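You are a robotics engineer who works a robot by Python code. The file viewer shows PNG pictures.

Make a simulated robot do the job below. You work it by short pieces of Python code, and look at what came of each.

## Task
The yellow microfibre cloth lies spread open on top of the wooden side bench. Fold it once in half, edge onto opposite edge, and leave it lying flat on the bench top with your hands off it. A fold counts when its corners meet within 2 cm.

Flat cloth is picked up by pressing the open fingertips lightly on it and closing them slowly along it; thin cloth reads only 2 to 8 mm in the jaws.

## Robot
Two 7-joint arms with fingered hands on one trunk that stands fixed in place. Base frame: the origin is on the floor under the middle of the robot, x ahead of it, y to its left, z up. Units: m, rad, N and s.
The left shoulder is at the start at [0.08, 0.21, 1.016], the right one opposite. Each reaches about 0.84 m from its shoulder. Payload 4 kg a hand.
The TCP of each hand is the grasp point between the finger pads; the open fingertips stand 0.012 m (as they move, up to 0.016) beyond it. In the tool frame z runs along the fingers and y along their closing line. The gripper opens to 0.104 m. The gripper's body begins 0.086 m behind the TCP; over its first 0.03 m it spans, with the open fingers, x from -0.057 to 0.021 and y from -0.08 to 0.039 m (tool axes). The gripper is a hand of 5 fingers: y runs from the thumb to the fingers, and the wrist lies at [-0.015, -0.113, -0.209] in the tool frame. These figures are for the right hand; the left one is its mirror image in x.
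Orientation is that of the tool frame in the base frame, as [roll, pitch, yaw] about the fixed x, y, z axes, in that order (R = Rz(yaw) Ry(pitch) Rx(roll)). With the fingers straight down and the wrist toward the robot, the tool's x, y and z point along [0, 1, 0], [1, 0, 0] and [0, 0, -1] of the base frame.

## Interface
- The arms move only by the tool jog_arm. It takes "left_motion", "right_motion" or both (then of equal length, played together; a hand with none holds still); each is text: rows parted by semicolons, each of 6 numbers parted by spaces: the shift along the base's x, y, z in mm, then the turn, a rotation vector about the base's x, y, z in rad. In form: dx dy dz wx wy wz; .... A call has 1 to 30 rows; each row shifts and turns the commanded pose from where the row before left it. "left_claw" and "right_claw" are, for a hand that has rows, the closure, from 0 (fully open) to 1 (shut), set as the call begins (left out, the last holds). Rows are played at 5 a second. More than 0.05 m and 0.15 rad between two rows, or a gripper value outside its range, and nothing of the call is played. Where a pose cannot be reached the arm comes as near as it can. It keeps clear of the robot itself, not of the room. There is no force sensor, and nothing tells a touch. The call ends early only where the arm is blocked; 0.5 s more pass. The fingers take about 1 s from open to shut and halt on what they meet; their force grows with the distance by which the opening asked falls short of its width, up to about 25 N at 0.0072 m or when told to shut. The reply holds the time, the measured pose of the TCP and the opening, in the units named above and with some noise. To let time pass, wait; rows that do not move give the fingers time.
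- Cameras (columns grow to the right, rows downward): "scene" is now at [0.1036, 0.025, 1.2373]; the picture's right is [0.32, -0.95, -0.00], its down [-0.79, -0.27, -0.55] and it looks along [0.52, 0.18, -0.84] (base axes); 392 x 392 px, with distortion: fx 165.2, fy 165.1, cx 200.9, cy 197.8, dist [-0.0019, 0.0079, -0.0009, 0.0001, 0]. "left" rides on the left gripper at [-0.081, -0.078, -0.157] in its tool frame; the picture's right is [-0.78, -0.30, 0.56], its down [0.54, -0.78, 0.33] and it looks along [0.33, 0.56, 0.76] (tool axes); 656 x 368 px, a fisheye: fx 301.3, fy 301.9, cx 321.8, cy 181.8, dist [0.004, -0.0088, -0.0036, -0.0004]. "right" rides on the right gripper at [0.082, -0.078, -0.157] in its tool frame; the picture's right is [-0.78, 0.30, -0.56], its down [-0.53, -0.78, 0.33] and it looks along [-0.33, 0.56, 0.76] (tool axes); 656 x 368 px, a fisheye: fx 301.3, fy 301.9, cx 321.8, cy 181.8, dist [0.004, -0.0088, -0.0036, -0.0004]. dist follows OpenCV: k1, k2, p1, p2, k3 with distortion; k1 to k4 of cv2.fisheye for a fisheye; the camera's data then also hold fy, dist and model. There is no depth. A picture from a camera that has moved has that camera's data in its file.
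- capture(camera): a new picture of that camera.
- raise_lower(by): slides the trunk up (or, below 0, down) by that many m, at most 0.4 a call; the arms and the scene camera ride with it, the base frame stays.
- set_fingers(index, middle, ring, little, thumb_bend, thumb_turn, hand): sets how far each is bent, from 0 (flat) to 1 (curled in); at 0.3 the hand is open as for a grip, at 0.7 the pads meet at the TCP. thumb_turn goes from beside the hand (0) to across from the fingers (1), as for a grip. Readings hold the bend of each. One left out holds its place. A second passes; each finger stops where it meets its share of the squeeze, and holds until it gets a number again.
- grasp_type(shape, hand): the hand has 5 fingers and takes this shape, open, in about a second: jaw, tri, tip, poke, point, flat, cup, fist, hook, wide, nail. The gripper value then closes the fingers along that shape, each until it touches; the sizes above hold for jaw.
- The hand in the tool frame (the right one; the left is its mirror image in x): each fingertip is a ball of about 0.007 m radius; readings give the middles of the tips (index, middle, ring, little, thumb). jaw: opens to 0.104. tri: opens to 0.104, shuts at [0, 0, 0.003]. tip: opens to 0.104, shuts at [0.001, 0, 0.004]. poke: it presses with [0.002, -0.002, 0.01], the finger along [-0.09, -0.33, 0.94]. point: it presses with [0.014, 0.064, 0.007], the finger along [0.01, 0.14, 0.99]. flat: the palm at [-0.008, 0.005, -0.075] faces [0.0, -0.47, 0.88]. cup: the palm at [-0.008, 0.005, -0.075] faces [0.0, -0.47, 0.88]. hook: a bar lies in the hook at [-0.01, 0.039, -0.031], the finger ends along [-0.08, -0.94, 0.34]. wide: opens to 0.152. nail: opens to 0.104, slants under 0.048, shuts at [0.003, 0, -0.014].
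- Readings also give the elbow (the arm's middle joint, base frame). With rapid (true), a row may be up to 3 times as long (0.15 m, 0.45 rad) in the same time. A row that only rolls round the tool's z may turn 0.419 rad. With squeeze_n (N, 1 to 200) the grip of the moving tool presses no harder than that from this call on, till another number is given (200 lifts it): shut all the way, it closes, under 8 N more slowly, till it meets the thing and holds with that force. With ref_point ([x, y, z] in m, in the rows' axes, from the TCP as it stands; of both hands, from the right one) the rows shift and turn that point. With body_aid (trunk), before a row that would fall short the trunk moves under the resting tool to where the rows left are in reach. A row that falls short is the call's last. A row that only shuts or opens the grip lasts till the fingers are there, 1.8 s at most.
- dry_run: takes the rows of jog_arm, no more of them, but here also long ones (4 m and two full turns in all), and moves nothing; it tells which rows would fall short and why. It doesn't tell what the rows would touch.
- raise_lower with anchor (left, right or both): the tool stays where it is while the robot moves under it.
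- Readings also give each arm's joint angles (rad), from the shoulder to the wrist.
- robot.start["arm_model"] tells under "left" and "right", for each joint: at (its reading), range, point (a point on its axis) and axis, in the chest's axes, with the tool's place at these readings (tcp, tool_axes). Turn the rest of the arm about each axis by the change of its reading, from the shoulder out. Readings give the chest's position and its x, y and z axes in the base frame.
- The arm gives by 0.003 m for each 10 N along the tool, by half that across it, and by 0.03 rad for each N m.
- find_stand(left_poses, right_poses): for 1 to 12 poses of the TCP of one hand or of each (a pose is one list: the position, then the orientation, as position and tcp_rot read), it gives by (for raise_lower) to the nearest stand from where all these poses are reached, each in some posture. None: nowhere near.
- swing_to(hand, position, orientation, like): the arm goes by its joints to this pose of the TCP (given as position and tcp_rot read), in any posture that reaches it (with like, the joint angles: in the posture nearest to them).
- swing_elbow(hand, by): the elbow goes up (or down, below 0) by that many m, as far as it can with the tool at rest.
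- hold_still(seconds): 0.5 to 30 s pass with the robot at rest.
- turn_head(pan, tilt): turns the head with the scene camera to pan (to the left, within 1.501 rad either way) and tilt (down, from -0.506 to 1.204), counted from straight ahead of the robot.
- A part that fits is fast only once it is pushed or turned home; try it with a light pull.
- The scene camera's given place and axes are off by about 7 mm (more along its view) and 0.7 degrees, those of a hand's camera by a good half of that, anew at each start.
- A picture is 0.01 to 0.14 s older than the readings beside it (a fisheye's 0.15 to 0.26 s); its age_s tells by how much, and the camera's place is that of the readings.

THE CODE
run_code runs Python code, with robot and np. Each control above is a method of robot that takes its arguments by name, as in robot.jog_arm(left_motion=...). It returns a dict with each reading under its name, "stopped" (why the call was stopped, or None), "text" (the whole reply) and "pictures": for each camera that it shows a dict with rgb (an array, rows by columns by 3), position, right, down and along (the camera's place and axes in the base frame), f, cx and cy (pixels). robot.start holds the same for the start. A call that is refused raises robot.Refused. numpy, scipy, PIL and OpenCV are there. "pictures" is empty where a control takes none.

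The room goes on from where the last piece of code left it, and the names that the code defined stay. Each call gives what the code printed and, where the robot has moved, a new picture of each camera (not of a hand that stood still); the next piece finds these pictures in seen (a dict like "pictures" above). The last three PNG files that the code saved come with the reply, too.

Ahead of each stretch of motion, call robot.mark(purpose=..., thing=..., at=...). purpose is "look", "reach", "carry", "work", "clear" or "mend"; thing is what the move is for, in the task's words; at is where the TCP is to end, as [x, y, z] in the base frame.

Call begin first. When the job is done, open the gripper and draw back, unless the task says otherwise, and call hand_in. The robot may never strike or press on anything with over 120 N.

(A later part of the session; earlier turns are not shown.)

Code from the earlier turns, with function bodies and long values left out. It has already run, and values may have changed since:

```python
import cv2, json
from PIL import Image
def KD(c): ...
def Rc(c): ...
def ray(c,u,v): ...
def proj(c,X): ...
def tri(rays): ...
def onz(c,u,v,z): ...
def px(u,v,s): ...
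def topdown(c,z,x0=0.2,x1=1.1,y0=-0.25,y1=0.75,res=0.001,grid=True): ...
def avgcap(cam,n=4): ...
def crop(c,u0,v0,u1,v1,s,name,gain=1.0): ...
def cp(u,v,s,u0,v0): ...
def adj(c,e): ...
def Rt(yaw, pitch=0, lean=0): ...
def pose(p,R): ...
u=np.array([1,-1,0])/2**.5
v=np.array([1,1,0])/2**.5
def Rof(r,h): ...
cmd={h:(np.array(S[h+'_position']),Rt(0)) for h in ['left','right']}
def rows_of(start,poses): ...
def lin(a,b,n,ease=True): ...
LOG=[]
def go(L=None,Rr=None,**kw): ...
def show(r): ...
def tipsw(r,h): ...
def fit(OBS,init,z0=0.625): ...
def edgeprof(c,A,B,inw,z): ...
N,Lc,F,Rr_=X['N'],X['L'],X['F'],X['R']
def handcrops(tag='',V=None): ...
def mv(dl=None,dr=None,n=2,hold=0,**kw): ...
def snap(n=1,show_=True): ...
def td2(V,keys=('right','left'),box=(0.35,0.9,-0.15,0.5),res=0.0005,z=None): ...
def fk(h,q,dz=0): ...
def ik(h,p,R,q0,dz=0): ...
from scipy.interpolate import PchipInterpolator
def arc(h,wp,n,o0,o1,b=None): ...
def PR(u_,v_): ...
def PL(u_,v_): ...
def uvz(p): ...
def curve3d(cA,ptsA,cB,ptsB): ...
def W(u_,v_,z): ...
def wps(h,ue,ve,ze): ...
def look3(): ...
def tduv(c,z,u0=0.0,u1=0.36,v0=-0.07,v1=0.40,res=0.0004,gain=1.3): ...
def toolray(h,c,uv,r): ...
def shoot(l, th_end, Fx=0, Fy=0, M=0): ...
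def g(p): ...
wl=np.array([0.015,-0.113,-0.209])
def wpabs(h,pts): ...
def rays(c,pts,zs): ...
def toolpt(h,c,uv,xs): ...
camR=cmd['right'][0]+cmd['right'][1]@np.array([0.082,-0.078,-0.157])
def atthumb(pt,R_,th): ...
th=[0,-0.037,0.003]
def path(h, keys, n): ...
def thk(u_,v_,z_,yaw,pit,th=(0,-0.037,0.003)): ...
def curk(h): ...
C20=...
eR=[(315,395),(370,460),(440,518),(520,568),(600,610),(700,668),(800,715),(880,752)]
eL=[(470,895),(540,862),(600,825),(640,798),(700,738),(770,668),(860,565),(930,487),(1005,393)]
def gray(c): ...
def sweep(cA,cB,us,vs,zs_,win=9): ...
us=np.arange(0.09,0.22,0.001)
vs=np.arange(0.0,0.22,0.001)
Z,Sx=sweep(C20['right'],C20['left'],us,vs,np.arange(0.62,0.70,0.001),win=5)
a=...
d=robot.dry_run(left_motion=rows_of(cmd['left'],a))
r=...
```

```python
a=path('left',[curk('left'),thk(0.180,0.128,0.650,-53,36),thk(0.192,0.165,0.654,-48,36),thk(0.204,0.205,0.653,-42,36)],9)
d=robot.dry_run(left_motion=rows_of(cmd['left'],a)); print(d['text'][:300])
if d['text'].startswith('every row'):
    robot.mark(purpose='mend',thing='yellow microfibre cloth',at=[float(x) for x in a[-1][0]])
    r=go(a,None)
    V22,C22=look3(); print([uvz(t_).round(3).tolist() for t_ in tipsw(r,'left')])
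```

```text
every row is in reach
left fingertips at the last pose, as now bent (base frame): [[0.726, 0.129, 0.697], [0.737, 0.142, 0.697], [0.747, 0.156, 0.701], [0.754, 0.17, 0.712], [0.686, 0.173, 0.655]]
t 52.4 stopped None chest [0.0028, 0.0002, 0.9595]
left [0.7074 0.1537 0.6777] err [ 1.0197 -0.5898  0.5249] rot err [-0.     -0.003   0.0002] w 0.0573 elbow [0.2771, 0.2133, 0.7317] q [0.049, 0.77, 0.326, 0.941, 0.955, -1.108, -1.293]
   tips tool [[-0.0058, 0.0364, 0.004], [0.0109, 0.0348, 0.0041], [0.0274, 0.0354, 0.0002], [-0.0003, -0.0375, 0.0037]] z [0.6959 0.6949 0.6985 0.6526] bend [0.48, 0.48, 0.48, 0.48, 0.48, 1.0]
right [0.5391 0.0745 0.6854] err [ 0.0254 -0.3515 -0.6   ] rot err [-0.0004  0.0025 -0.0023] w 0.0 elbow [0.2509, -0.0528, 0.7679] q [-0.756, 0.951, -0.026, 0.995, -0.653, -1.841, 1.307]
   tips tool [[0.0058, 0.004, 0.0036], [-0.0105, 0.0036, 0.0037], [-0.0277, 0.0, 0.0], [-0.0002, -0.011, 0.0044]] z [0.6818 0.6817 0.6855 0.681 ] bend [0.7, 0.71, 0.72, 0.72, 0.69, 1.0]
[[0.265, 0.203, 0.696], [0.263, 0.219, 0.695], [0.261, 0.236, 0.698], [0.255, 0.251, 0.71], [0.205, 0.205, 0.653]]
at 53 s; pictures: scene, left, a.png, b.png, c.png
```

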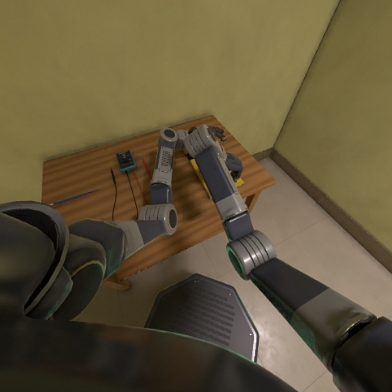

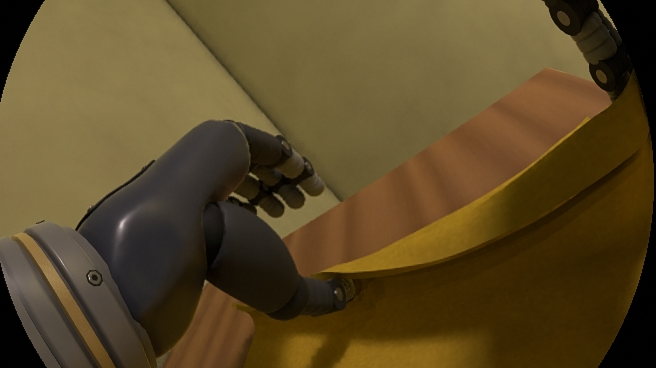

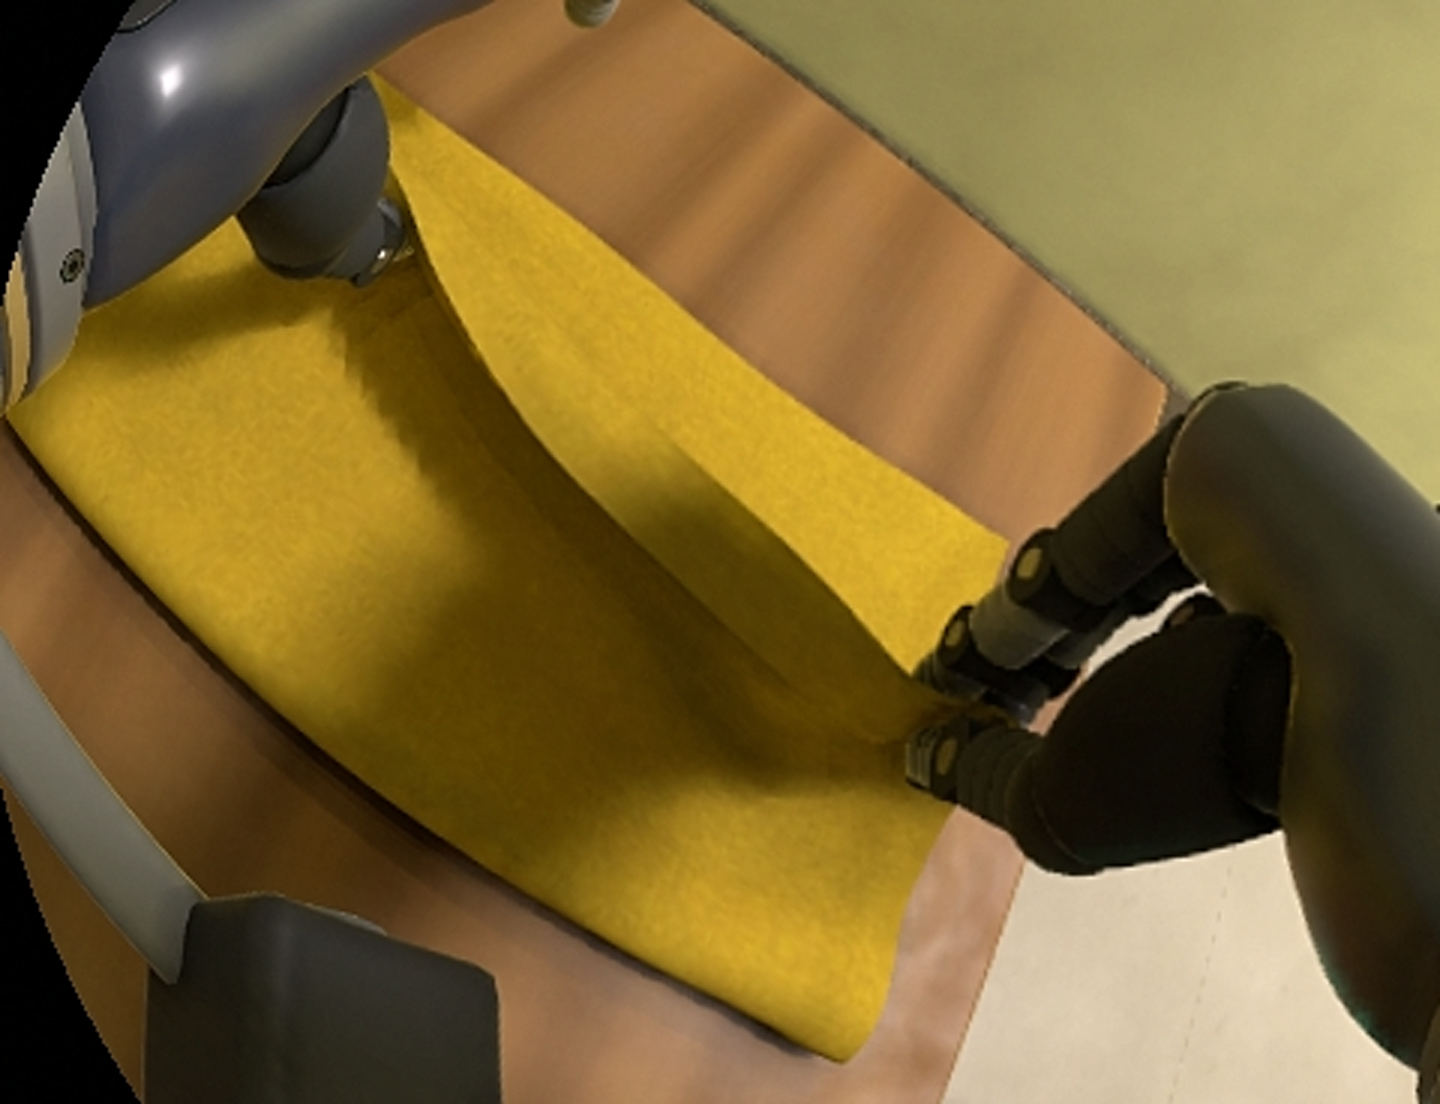

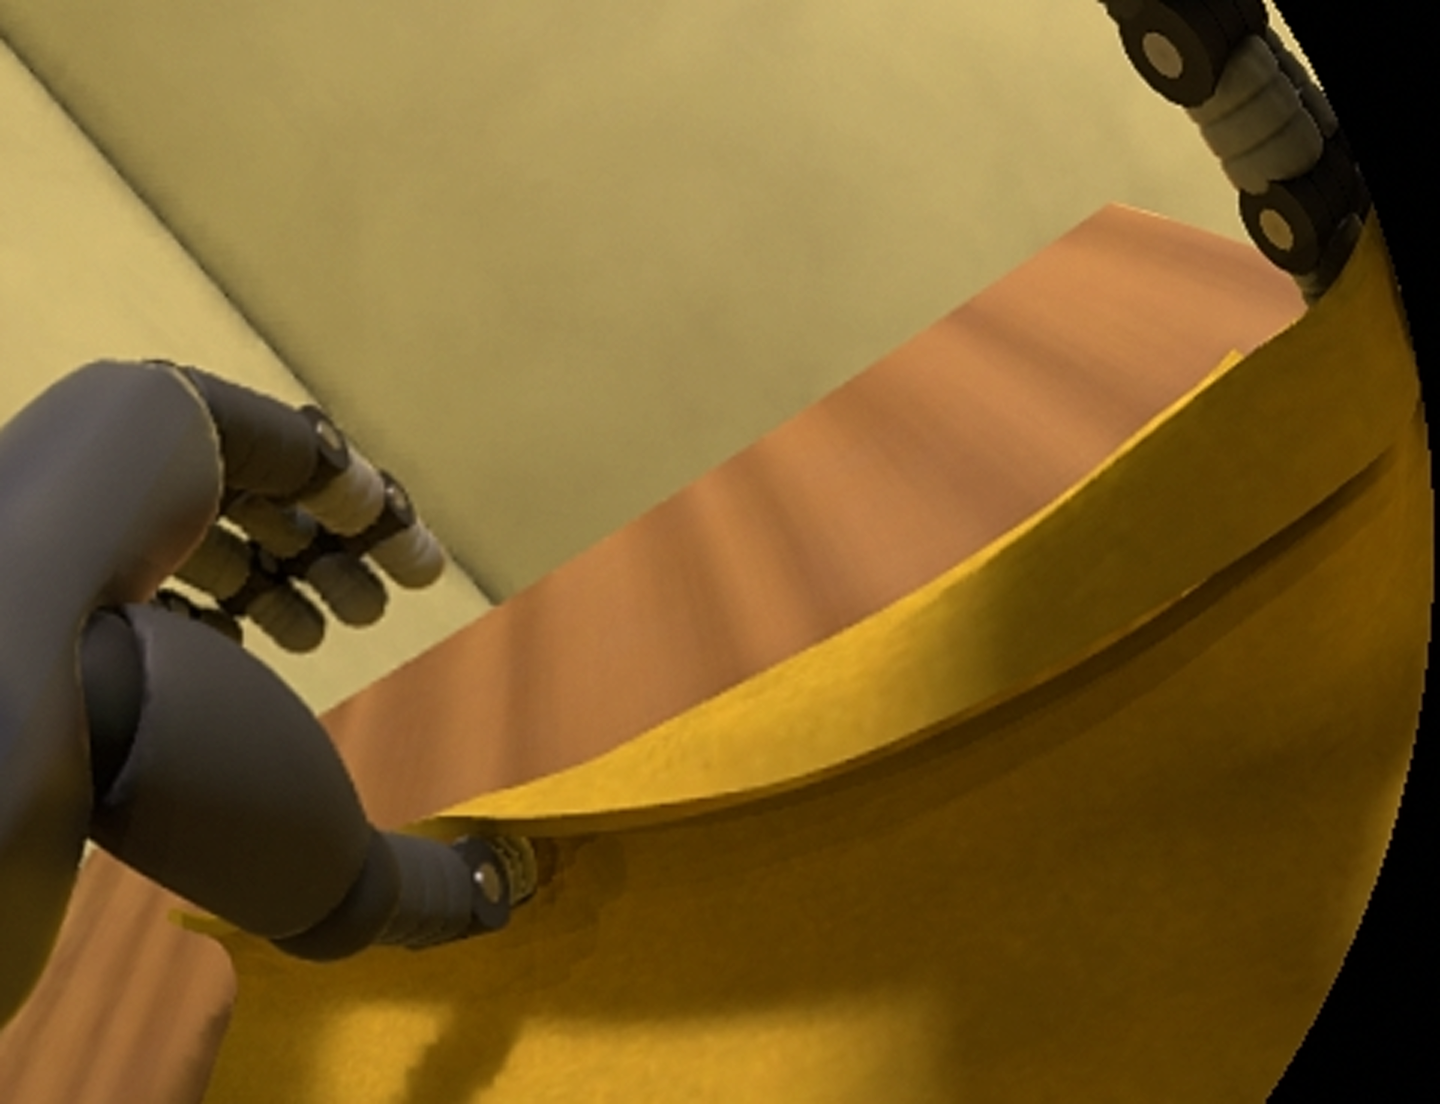

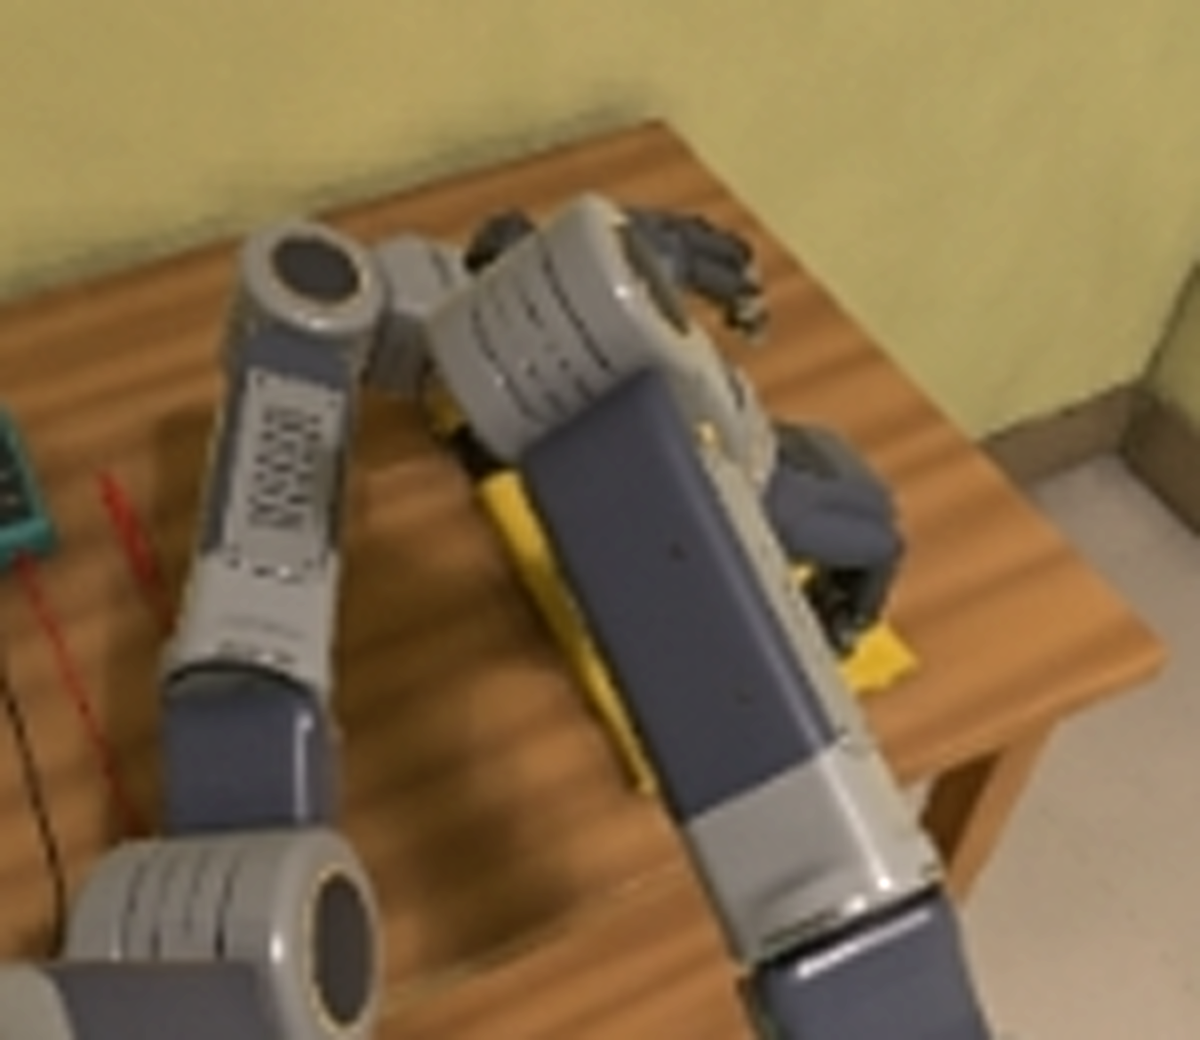

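```python
a=path('left',[curk('left'),thk(0.222,0.238,0.653,-35,34),thk(0.240,0.260,0.650,-29,32),thk(0.250,0.270,0.641,-27,32)],8)
d=robot.dry_run(left_motion=rows_of(cmd['left'],a)); print(d['text'][:300])
if d['text'].startswith('every row'):
    robot.mark(purpose='mend',thing='yellow microfibre cloth',at=[float(x) for x in a[-1][0]])
    r=go(a,None)
    V23,C23=look3(); print([uvz(t_).round(3).tolist() for t_ in tipsw(r,'left')])
    Image.fromarray(tduv(C23['right'],0.627,u0=0.05,u1=0.33,res=0.00035)).save('c.png')
```

```text
every row is in reach
left fingertips at the last pose, as now bent (base frame): [[0.817, 0.153, 0.681], [0.824, 0.168, 0.68], [0.831, 0.184, 0.684], [0.834, 0.199, 0.696], [0.764, 0.186, 0.643]]
t 54.5 stopped None chest [0.0031, 0.0002, 0.9595]
left [0.7918 0.172  0.664 ] err [ 1.3242 -1.0509  0.8488] rot err [-0.0023 -0.0001 -0.0026] w 0.0573 elbow [0.3148, 0.2156, 0.7741] q [0.037, 0.976, 0.312, 0.581, 0.803, -0.742, -1.203]
   tips tool [[-0.0058, 0.0364, 0.004], [0.0109, 0.0348, 0.0041], [0.0274, 0.0354, 0.0002], [-0.0003, -0.0375, 0.0037]] z [0.6799 0.679  0.6826 0.641 ] bend [0.48, 0.48, 0.48, 0.48, 0.48, 1.0]
right [0.5392 0.0745 0.6854] err [ 0.1254 -0.3515 -0.6   ] rot err [-0.0004  0.0025 -0.0023] w 0.0 elbow [0.2509, -0.0528, 0.7679] q [-0.756, 0.951, -0.026, 0.995, -0.653, -1.841, 1.307]
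   tips tool [[0.0058, 0.004, 0.0036], [-0.0105, 0.0036, 0.0037], [-0.0277, 0.0, 0.0], [-0.0002, -0.011, 0.0044]] z [0.6818 0.6817 0.6855 0.681 ] bend [0.7, 0.71, 0.72, 0.72, 0.69, 1.0]
[[0.313, 0.284, 0.68], [0.307, 0.3, 0.679], [0.3, 0.315, 0.683], [0.292, 0.329, 0.694], [0.252, 0.27, 0.641]]
at 55 s; pictures: scene, left, a.png, b.png, c.png
```

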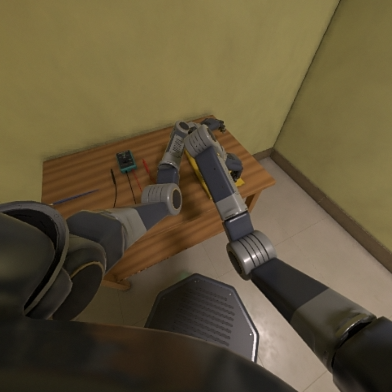

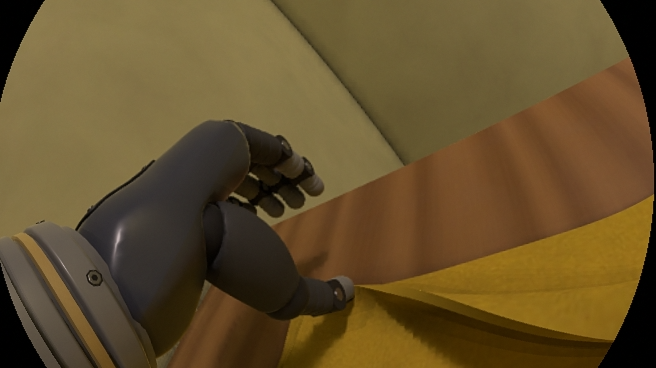

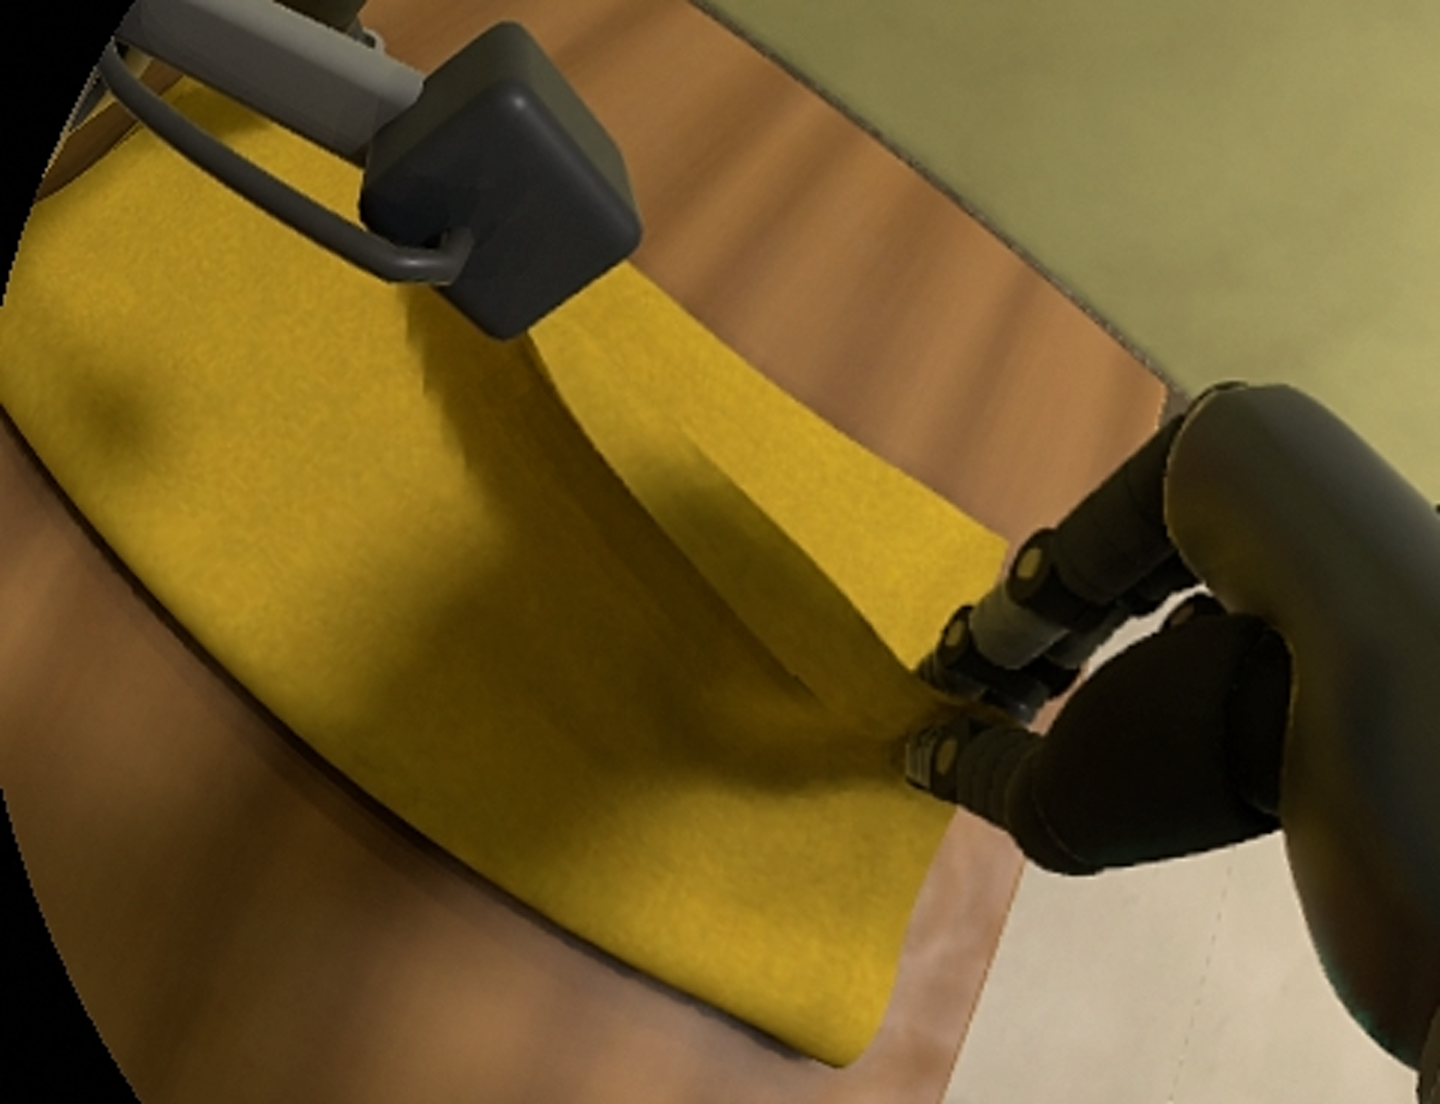

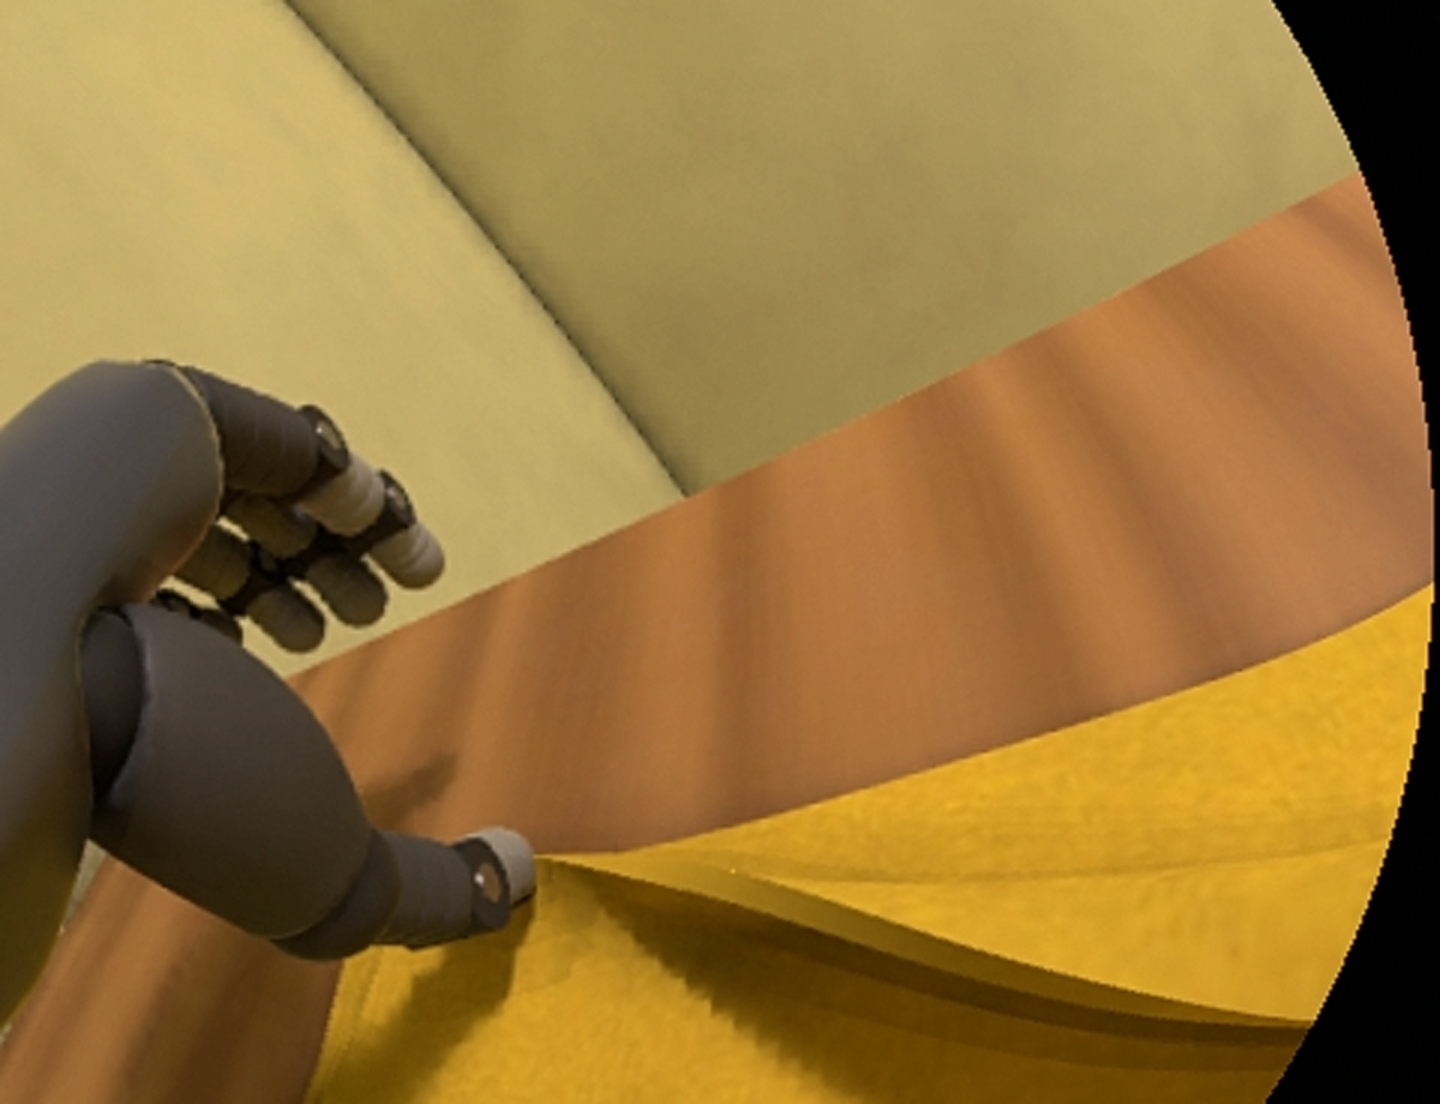

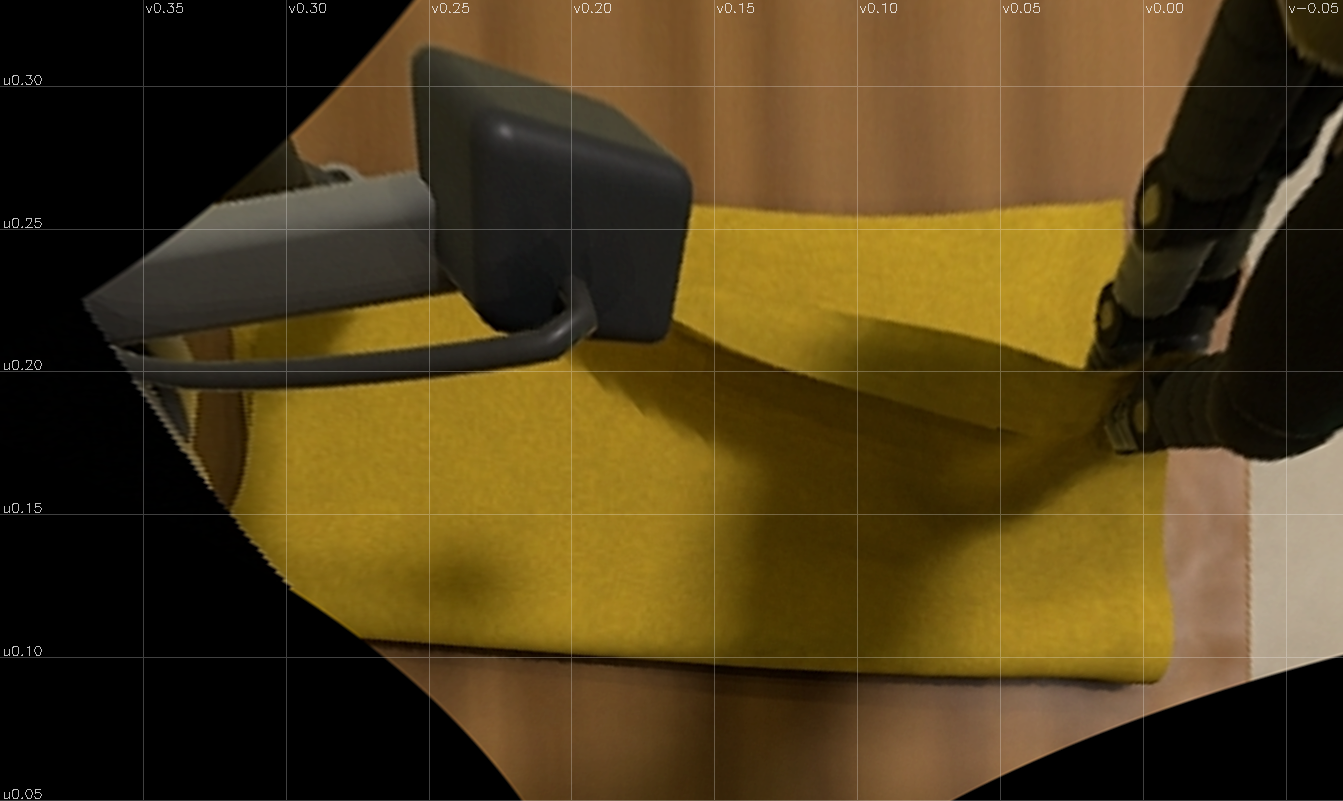

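```python
b=path('right',[curk('right'),(0.190,0.030,0.671,-38,0),(0.204,0.029,0.655,-34,1),(0.209,0.028,0.644,-33,2)],6)
d=robot.dry_run(right_motion=rows_of(cmd['right'],b)); print(d['text'][:300])
if d['text'].startswith('every row'):
    robot.mark(purpose='mend',thing='yellow microfibre cloth',at=[float(x) for x in b[-1][0]])
    r=go(None,b)
    V24,C24=look3()
    Image.fromarray(tduv(C24['right'],0.627,u0=0.05,u1=0.33,res=0.00035)).save('c.png')
```

```text
every row is in reach
right fingertips at the last pose, as now bent (base frame): [[0.57, 0.048, 0.64], [0.561, 0.035, 0.64], [0.548, 0.022, 0.644], [0.541, 0.009, 0.656], [0.555, 0.051, 0.64]]
t 56.3 stopped None chest [0.003, 0.0001, 0.9595]
left [0.7914 0.1719 0.6639] err [ 0.9242 -1.1509  0.7488] rot err [-0.0014 -0.0005 -0.0036] w 0.0573 elbow [0.3167, 0.212, 0.775] q [0.037, 0.974, 0.312, 0.585, 0.803, -0.742, -1.203]
   tips tool [[-0.0058, 0.0364, 0.004], [0.0109, 0.0348, 0.0041], [0.0274, 0.0354, 0.0002], [-0.0003, -0.0375, 0.0037]] z [0.6798 0.6789 0.6825 0.6409] bend [0.48, 0.48, 0.48, 0.48, 0.48, 1.0]
right [0.5635 0.0448 0.6436] err [-0.3233  0.3541 -0.4   ] rot err [-0.0023 -0.0017  0.0032] w 0.0 elbow [0.2382, -0.0874, 0.7369] q [-0.665, 0.808, -0.051, 1.082, -0.616, -1.641, 1.154]
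   tips tool [[0.0064, 0.0043, 0.0041], [-0.0105, 0.0036, 0.0037], [-0.0277, 0.0, 0.0], [0.0013, -0.0108, 0.0045]] z [0.6397 0.64   0.6436 0.6387] bend [0.69, 0.71, 0.72, 0.72, 0.69, 1.0]
at 58 s; pictures: scene, right, a.png, b.png, c.png
```

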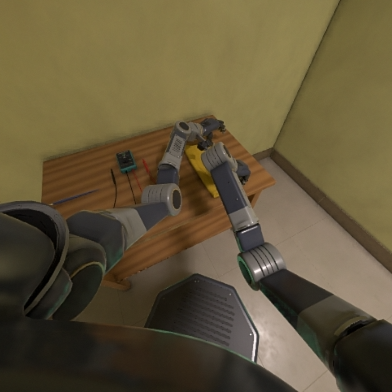

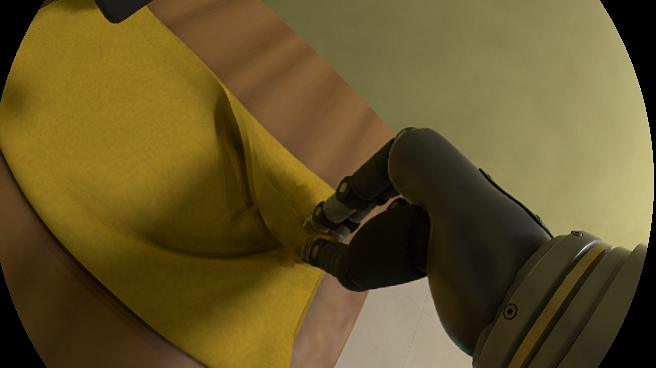

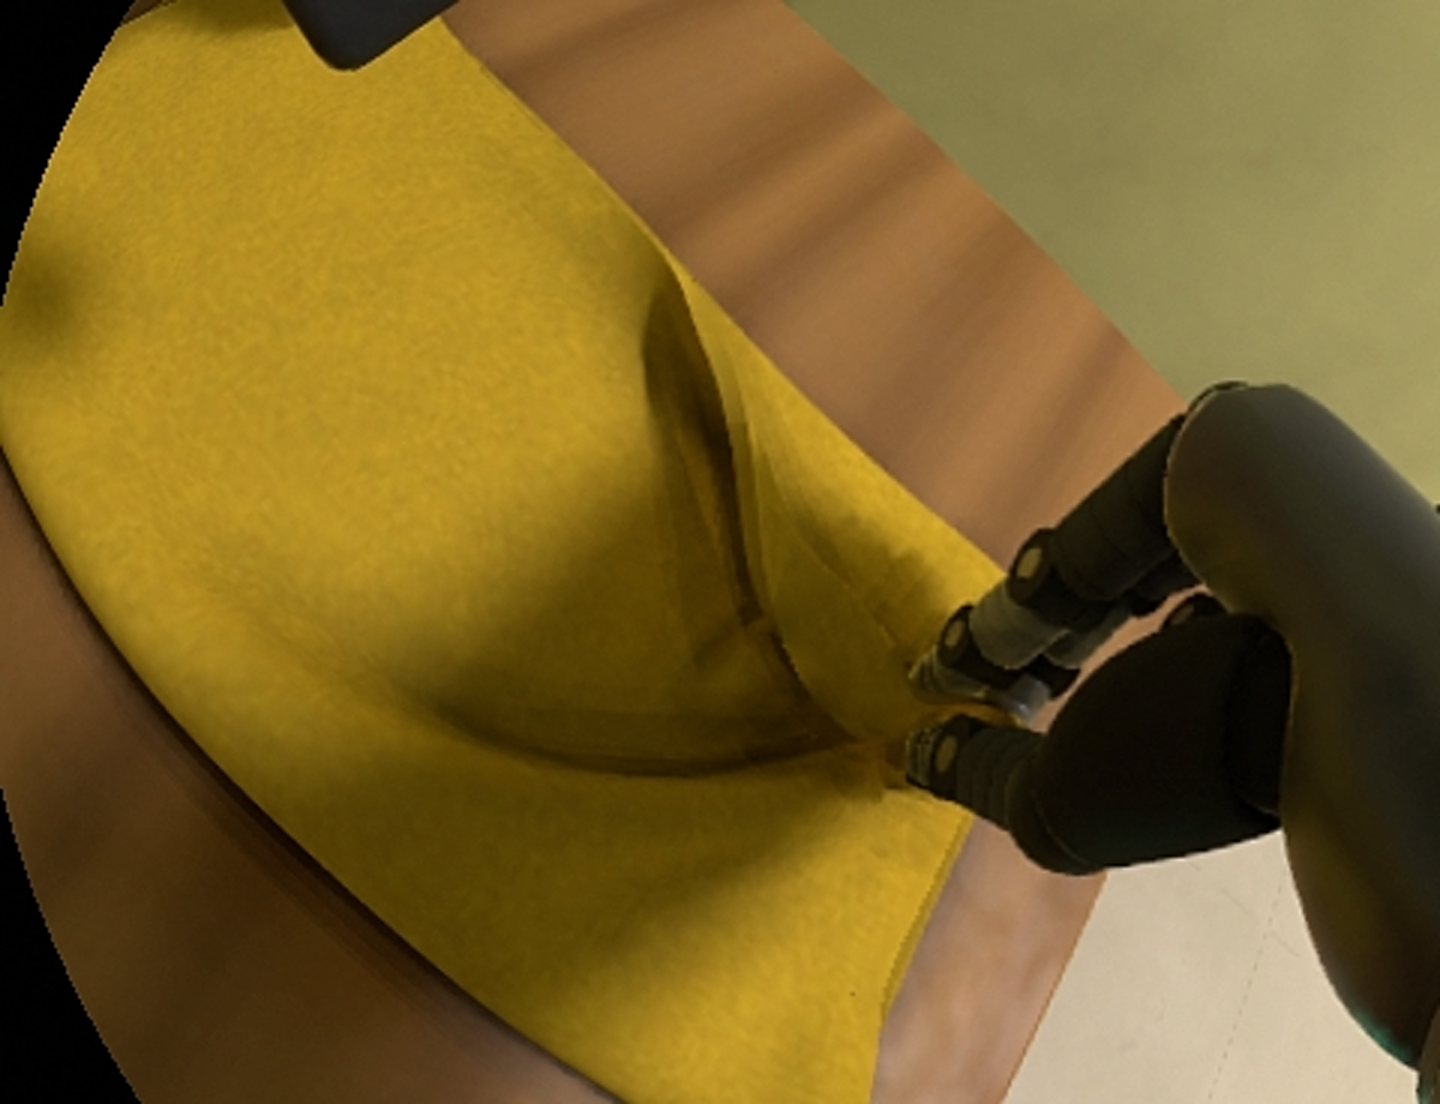

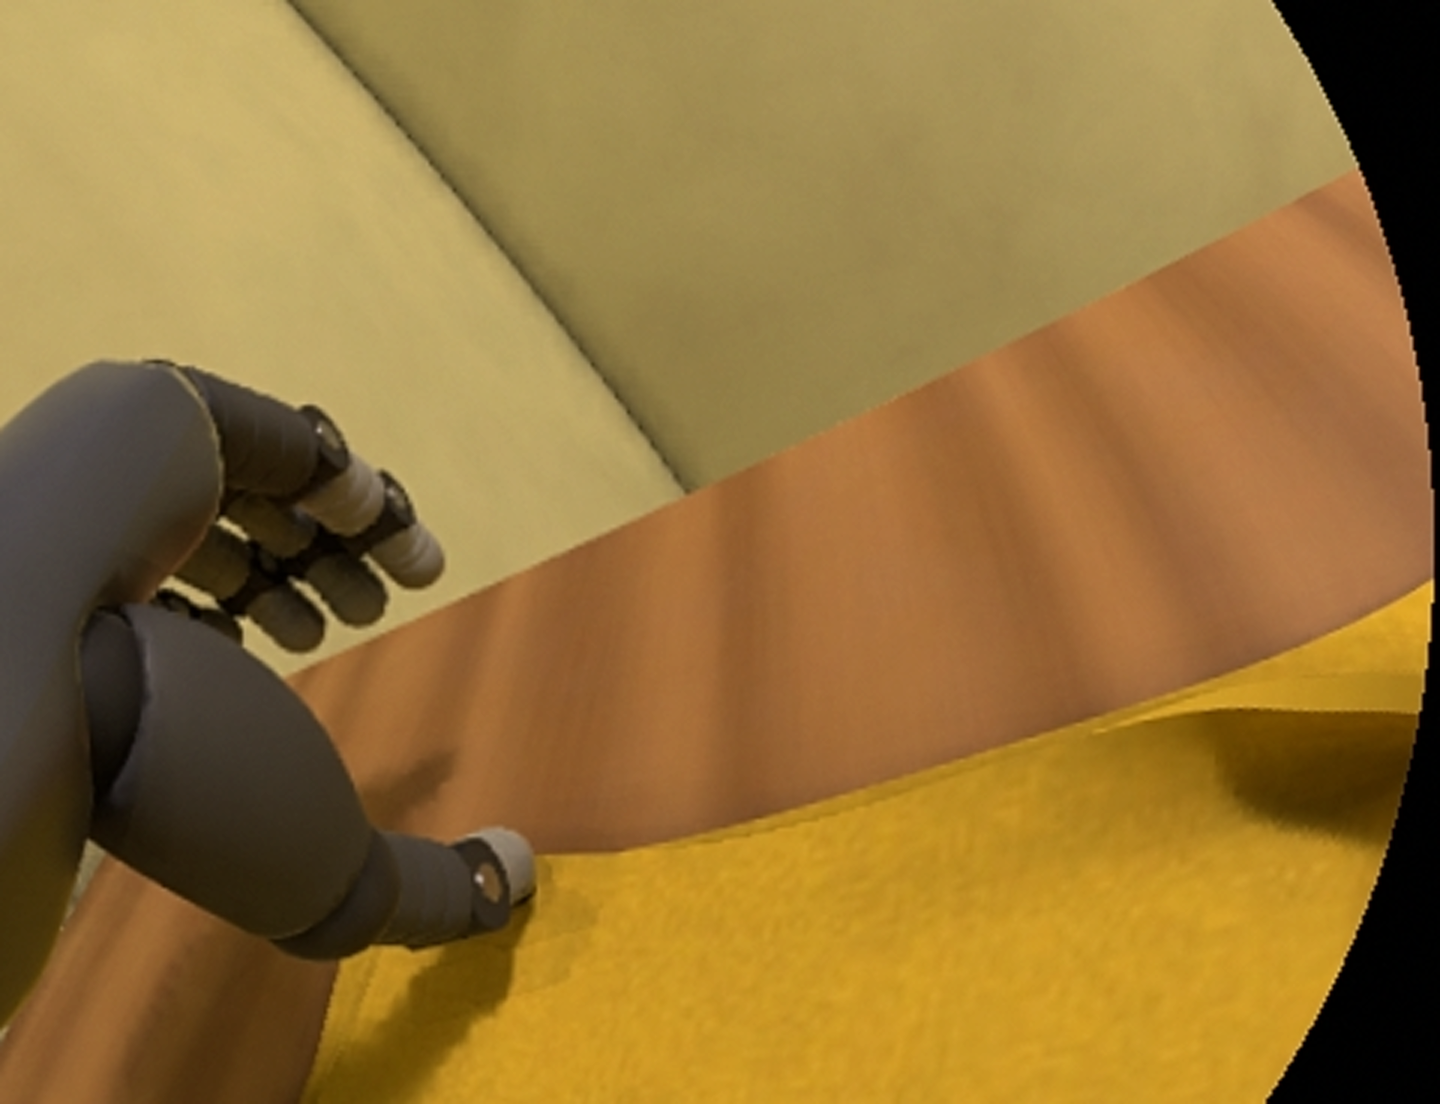

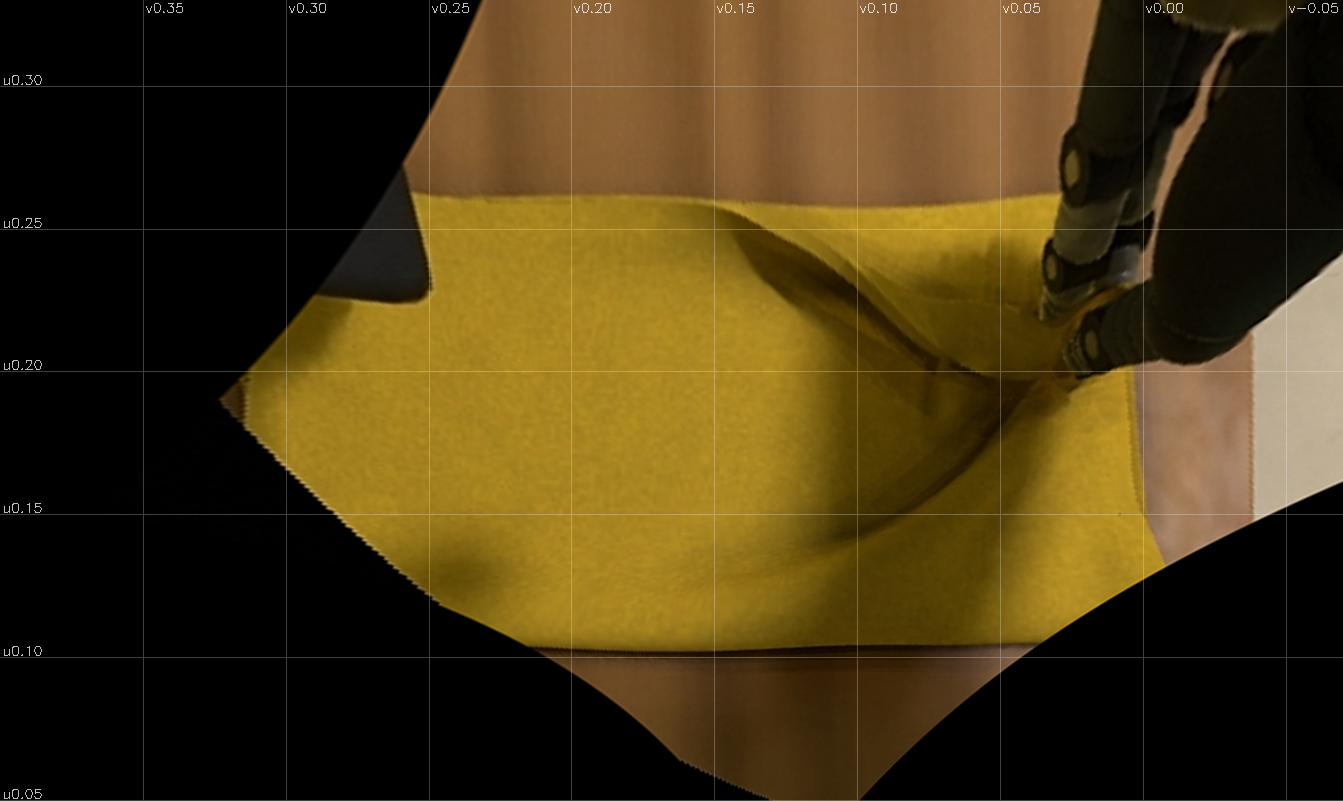

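```python
e=uvz(np.array([0.53,-0.13,0.75]))
b=path('right',[curk('right'),(0.212,0.027,0.668,-33,3),(0.222,0.012,0.70,-27,3),(0.26,-0.05,0.735,-10,2),(*e,10,0)],12)
d=robot.dry_run(right_motion=rows_of(cmd['right'],b)); print(d['text'][:300])
if d['text'].startswith('every row'):
    robot.mark(purpose='clear',thing='yellow microfibre cloth',at=[float(x) for x in b[-1][0]])
    r=go(None,b,right_claw=0.0)
    V25,C25=look3()
    Image.fromarray(tduv(C25['right'],0.627,u0=0.05,u1=0.33,res=0.00035)).save('c.png')
```

```text
every row is in reach
right fingertips at the last pose, as now bent (base frame): [[0.533, -0.123, 0.746], [0.535, -0.139, 0.746], [0.535, -0.157, 0.75], [0.538, -0.171, 0.762], [0.519, -0.13, 0.746]]
t 61.6 stopped None chest [0.0026, 0.0003, 0.959]
left [0.79   0.1703 0.6638] err [-0.4758 -2.7509  0.6488] rot err [-0.0014 -0.0005 -0.0036] w 0.0573 elbow [0.3167, 0.212, 0.775] q [0.037, 0.974, 0.312, 0.585, 0.803, -0.742, -1.203]
   tips tool [[-0.0058, 0.0364, 0.004], [0.0109, 0.0348, 0.0041], [0.0274, 0.0354, 0.0002], [-0.0003, -0.0375, 0.0037]] z [0.6797 0.6788 0.6824 0.6408] bend [0.48, 0.48, 0.48, 0.48, 0.48, 1.0]
right [ 0.5295 -0.1265  0.7503] err [-0.5  3.5  0.3] rot err [-0.0011  0.0004 -0.0013] w 0.1031 elbow [0.2475, -0.1751, 0.7151] q [-0.213, 0.675, 0.093, 1.803, -0.028, -1.827, -0.068]
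   tips tool [[0.0067, 0.0569, 0.0032], [-0.0111, 0.0606, 0.0046], [-0.0281, 0.0599, 0.0001], [0.0002, -0.059, 0.0028]] z [0.7471 0.7457 0.7502 0.7475] bend [0.31, 0.3, 0.3, 0.33, 0.3, 0.97]
at 62 s; pictures: scene, right, a.png, b.png, c.png
```

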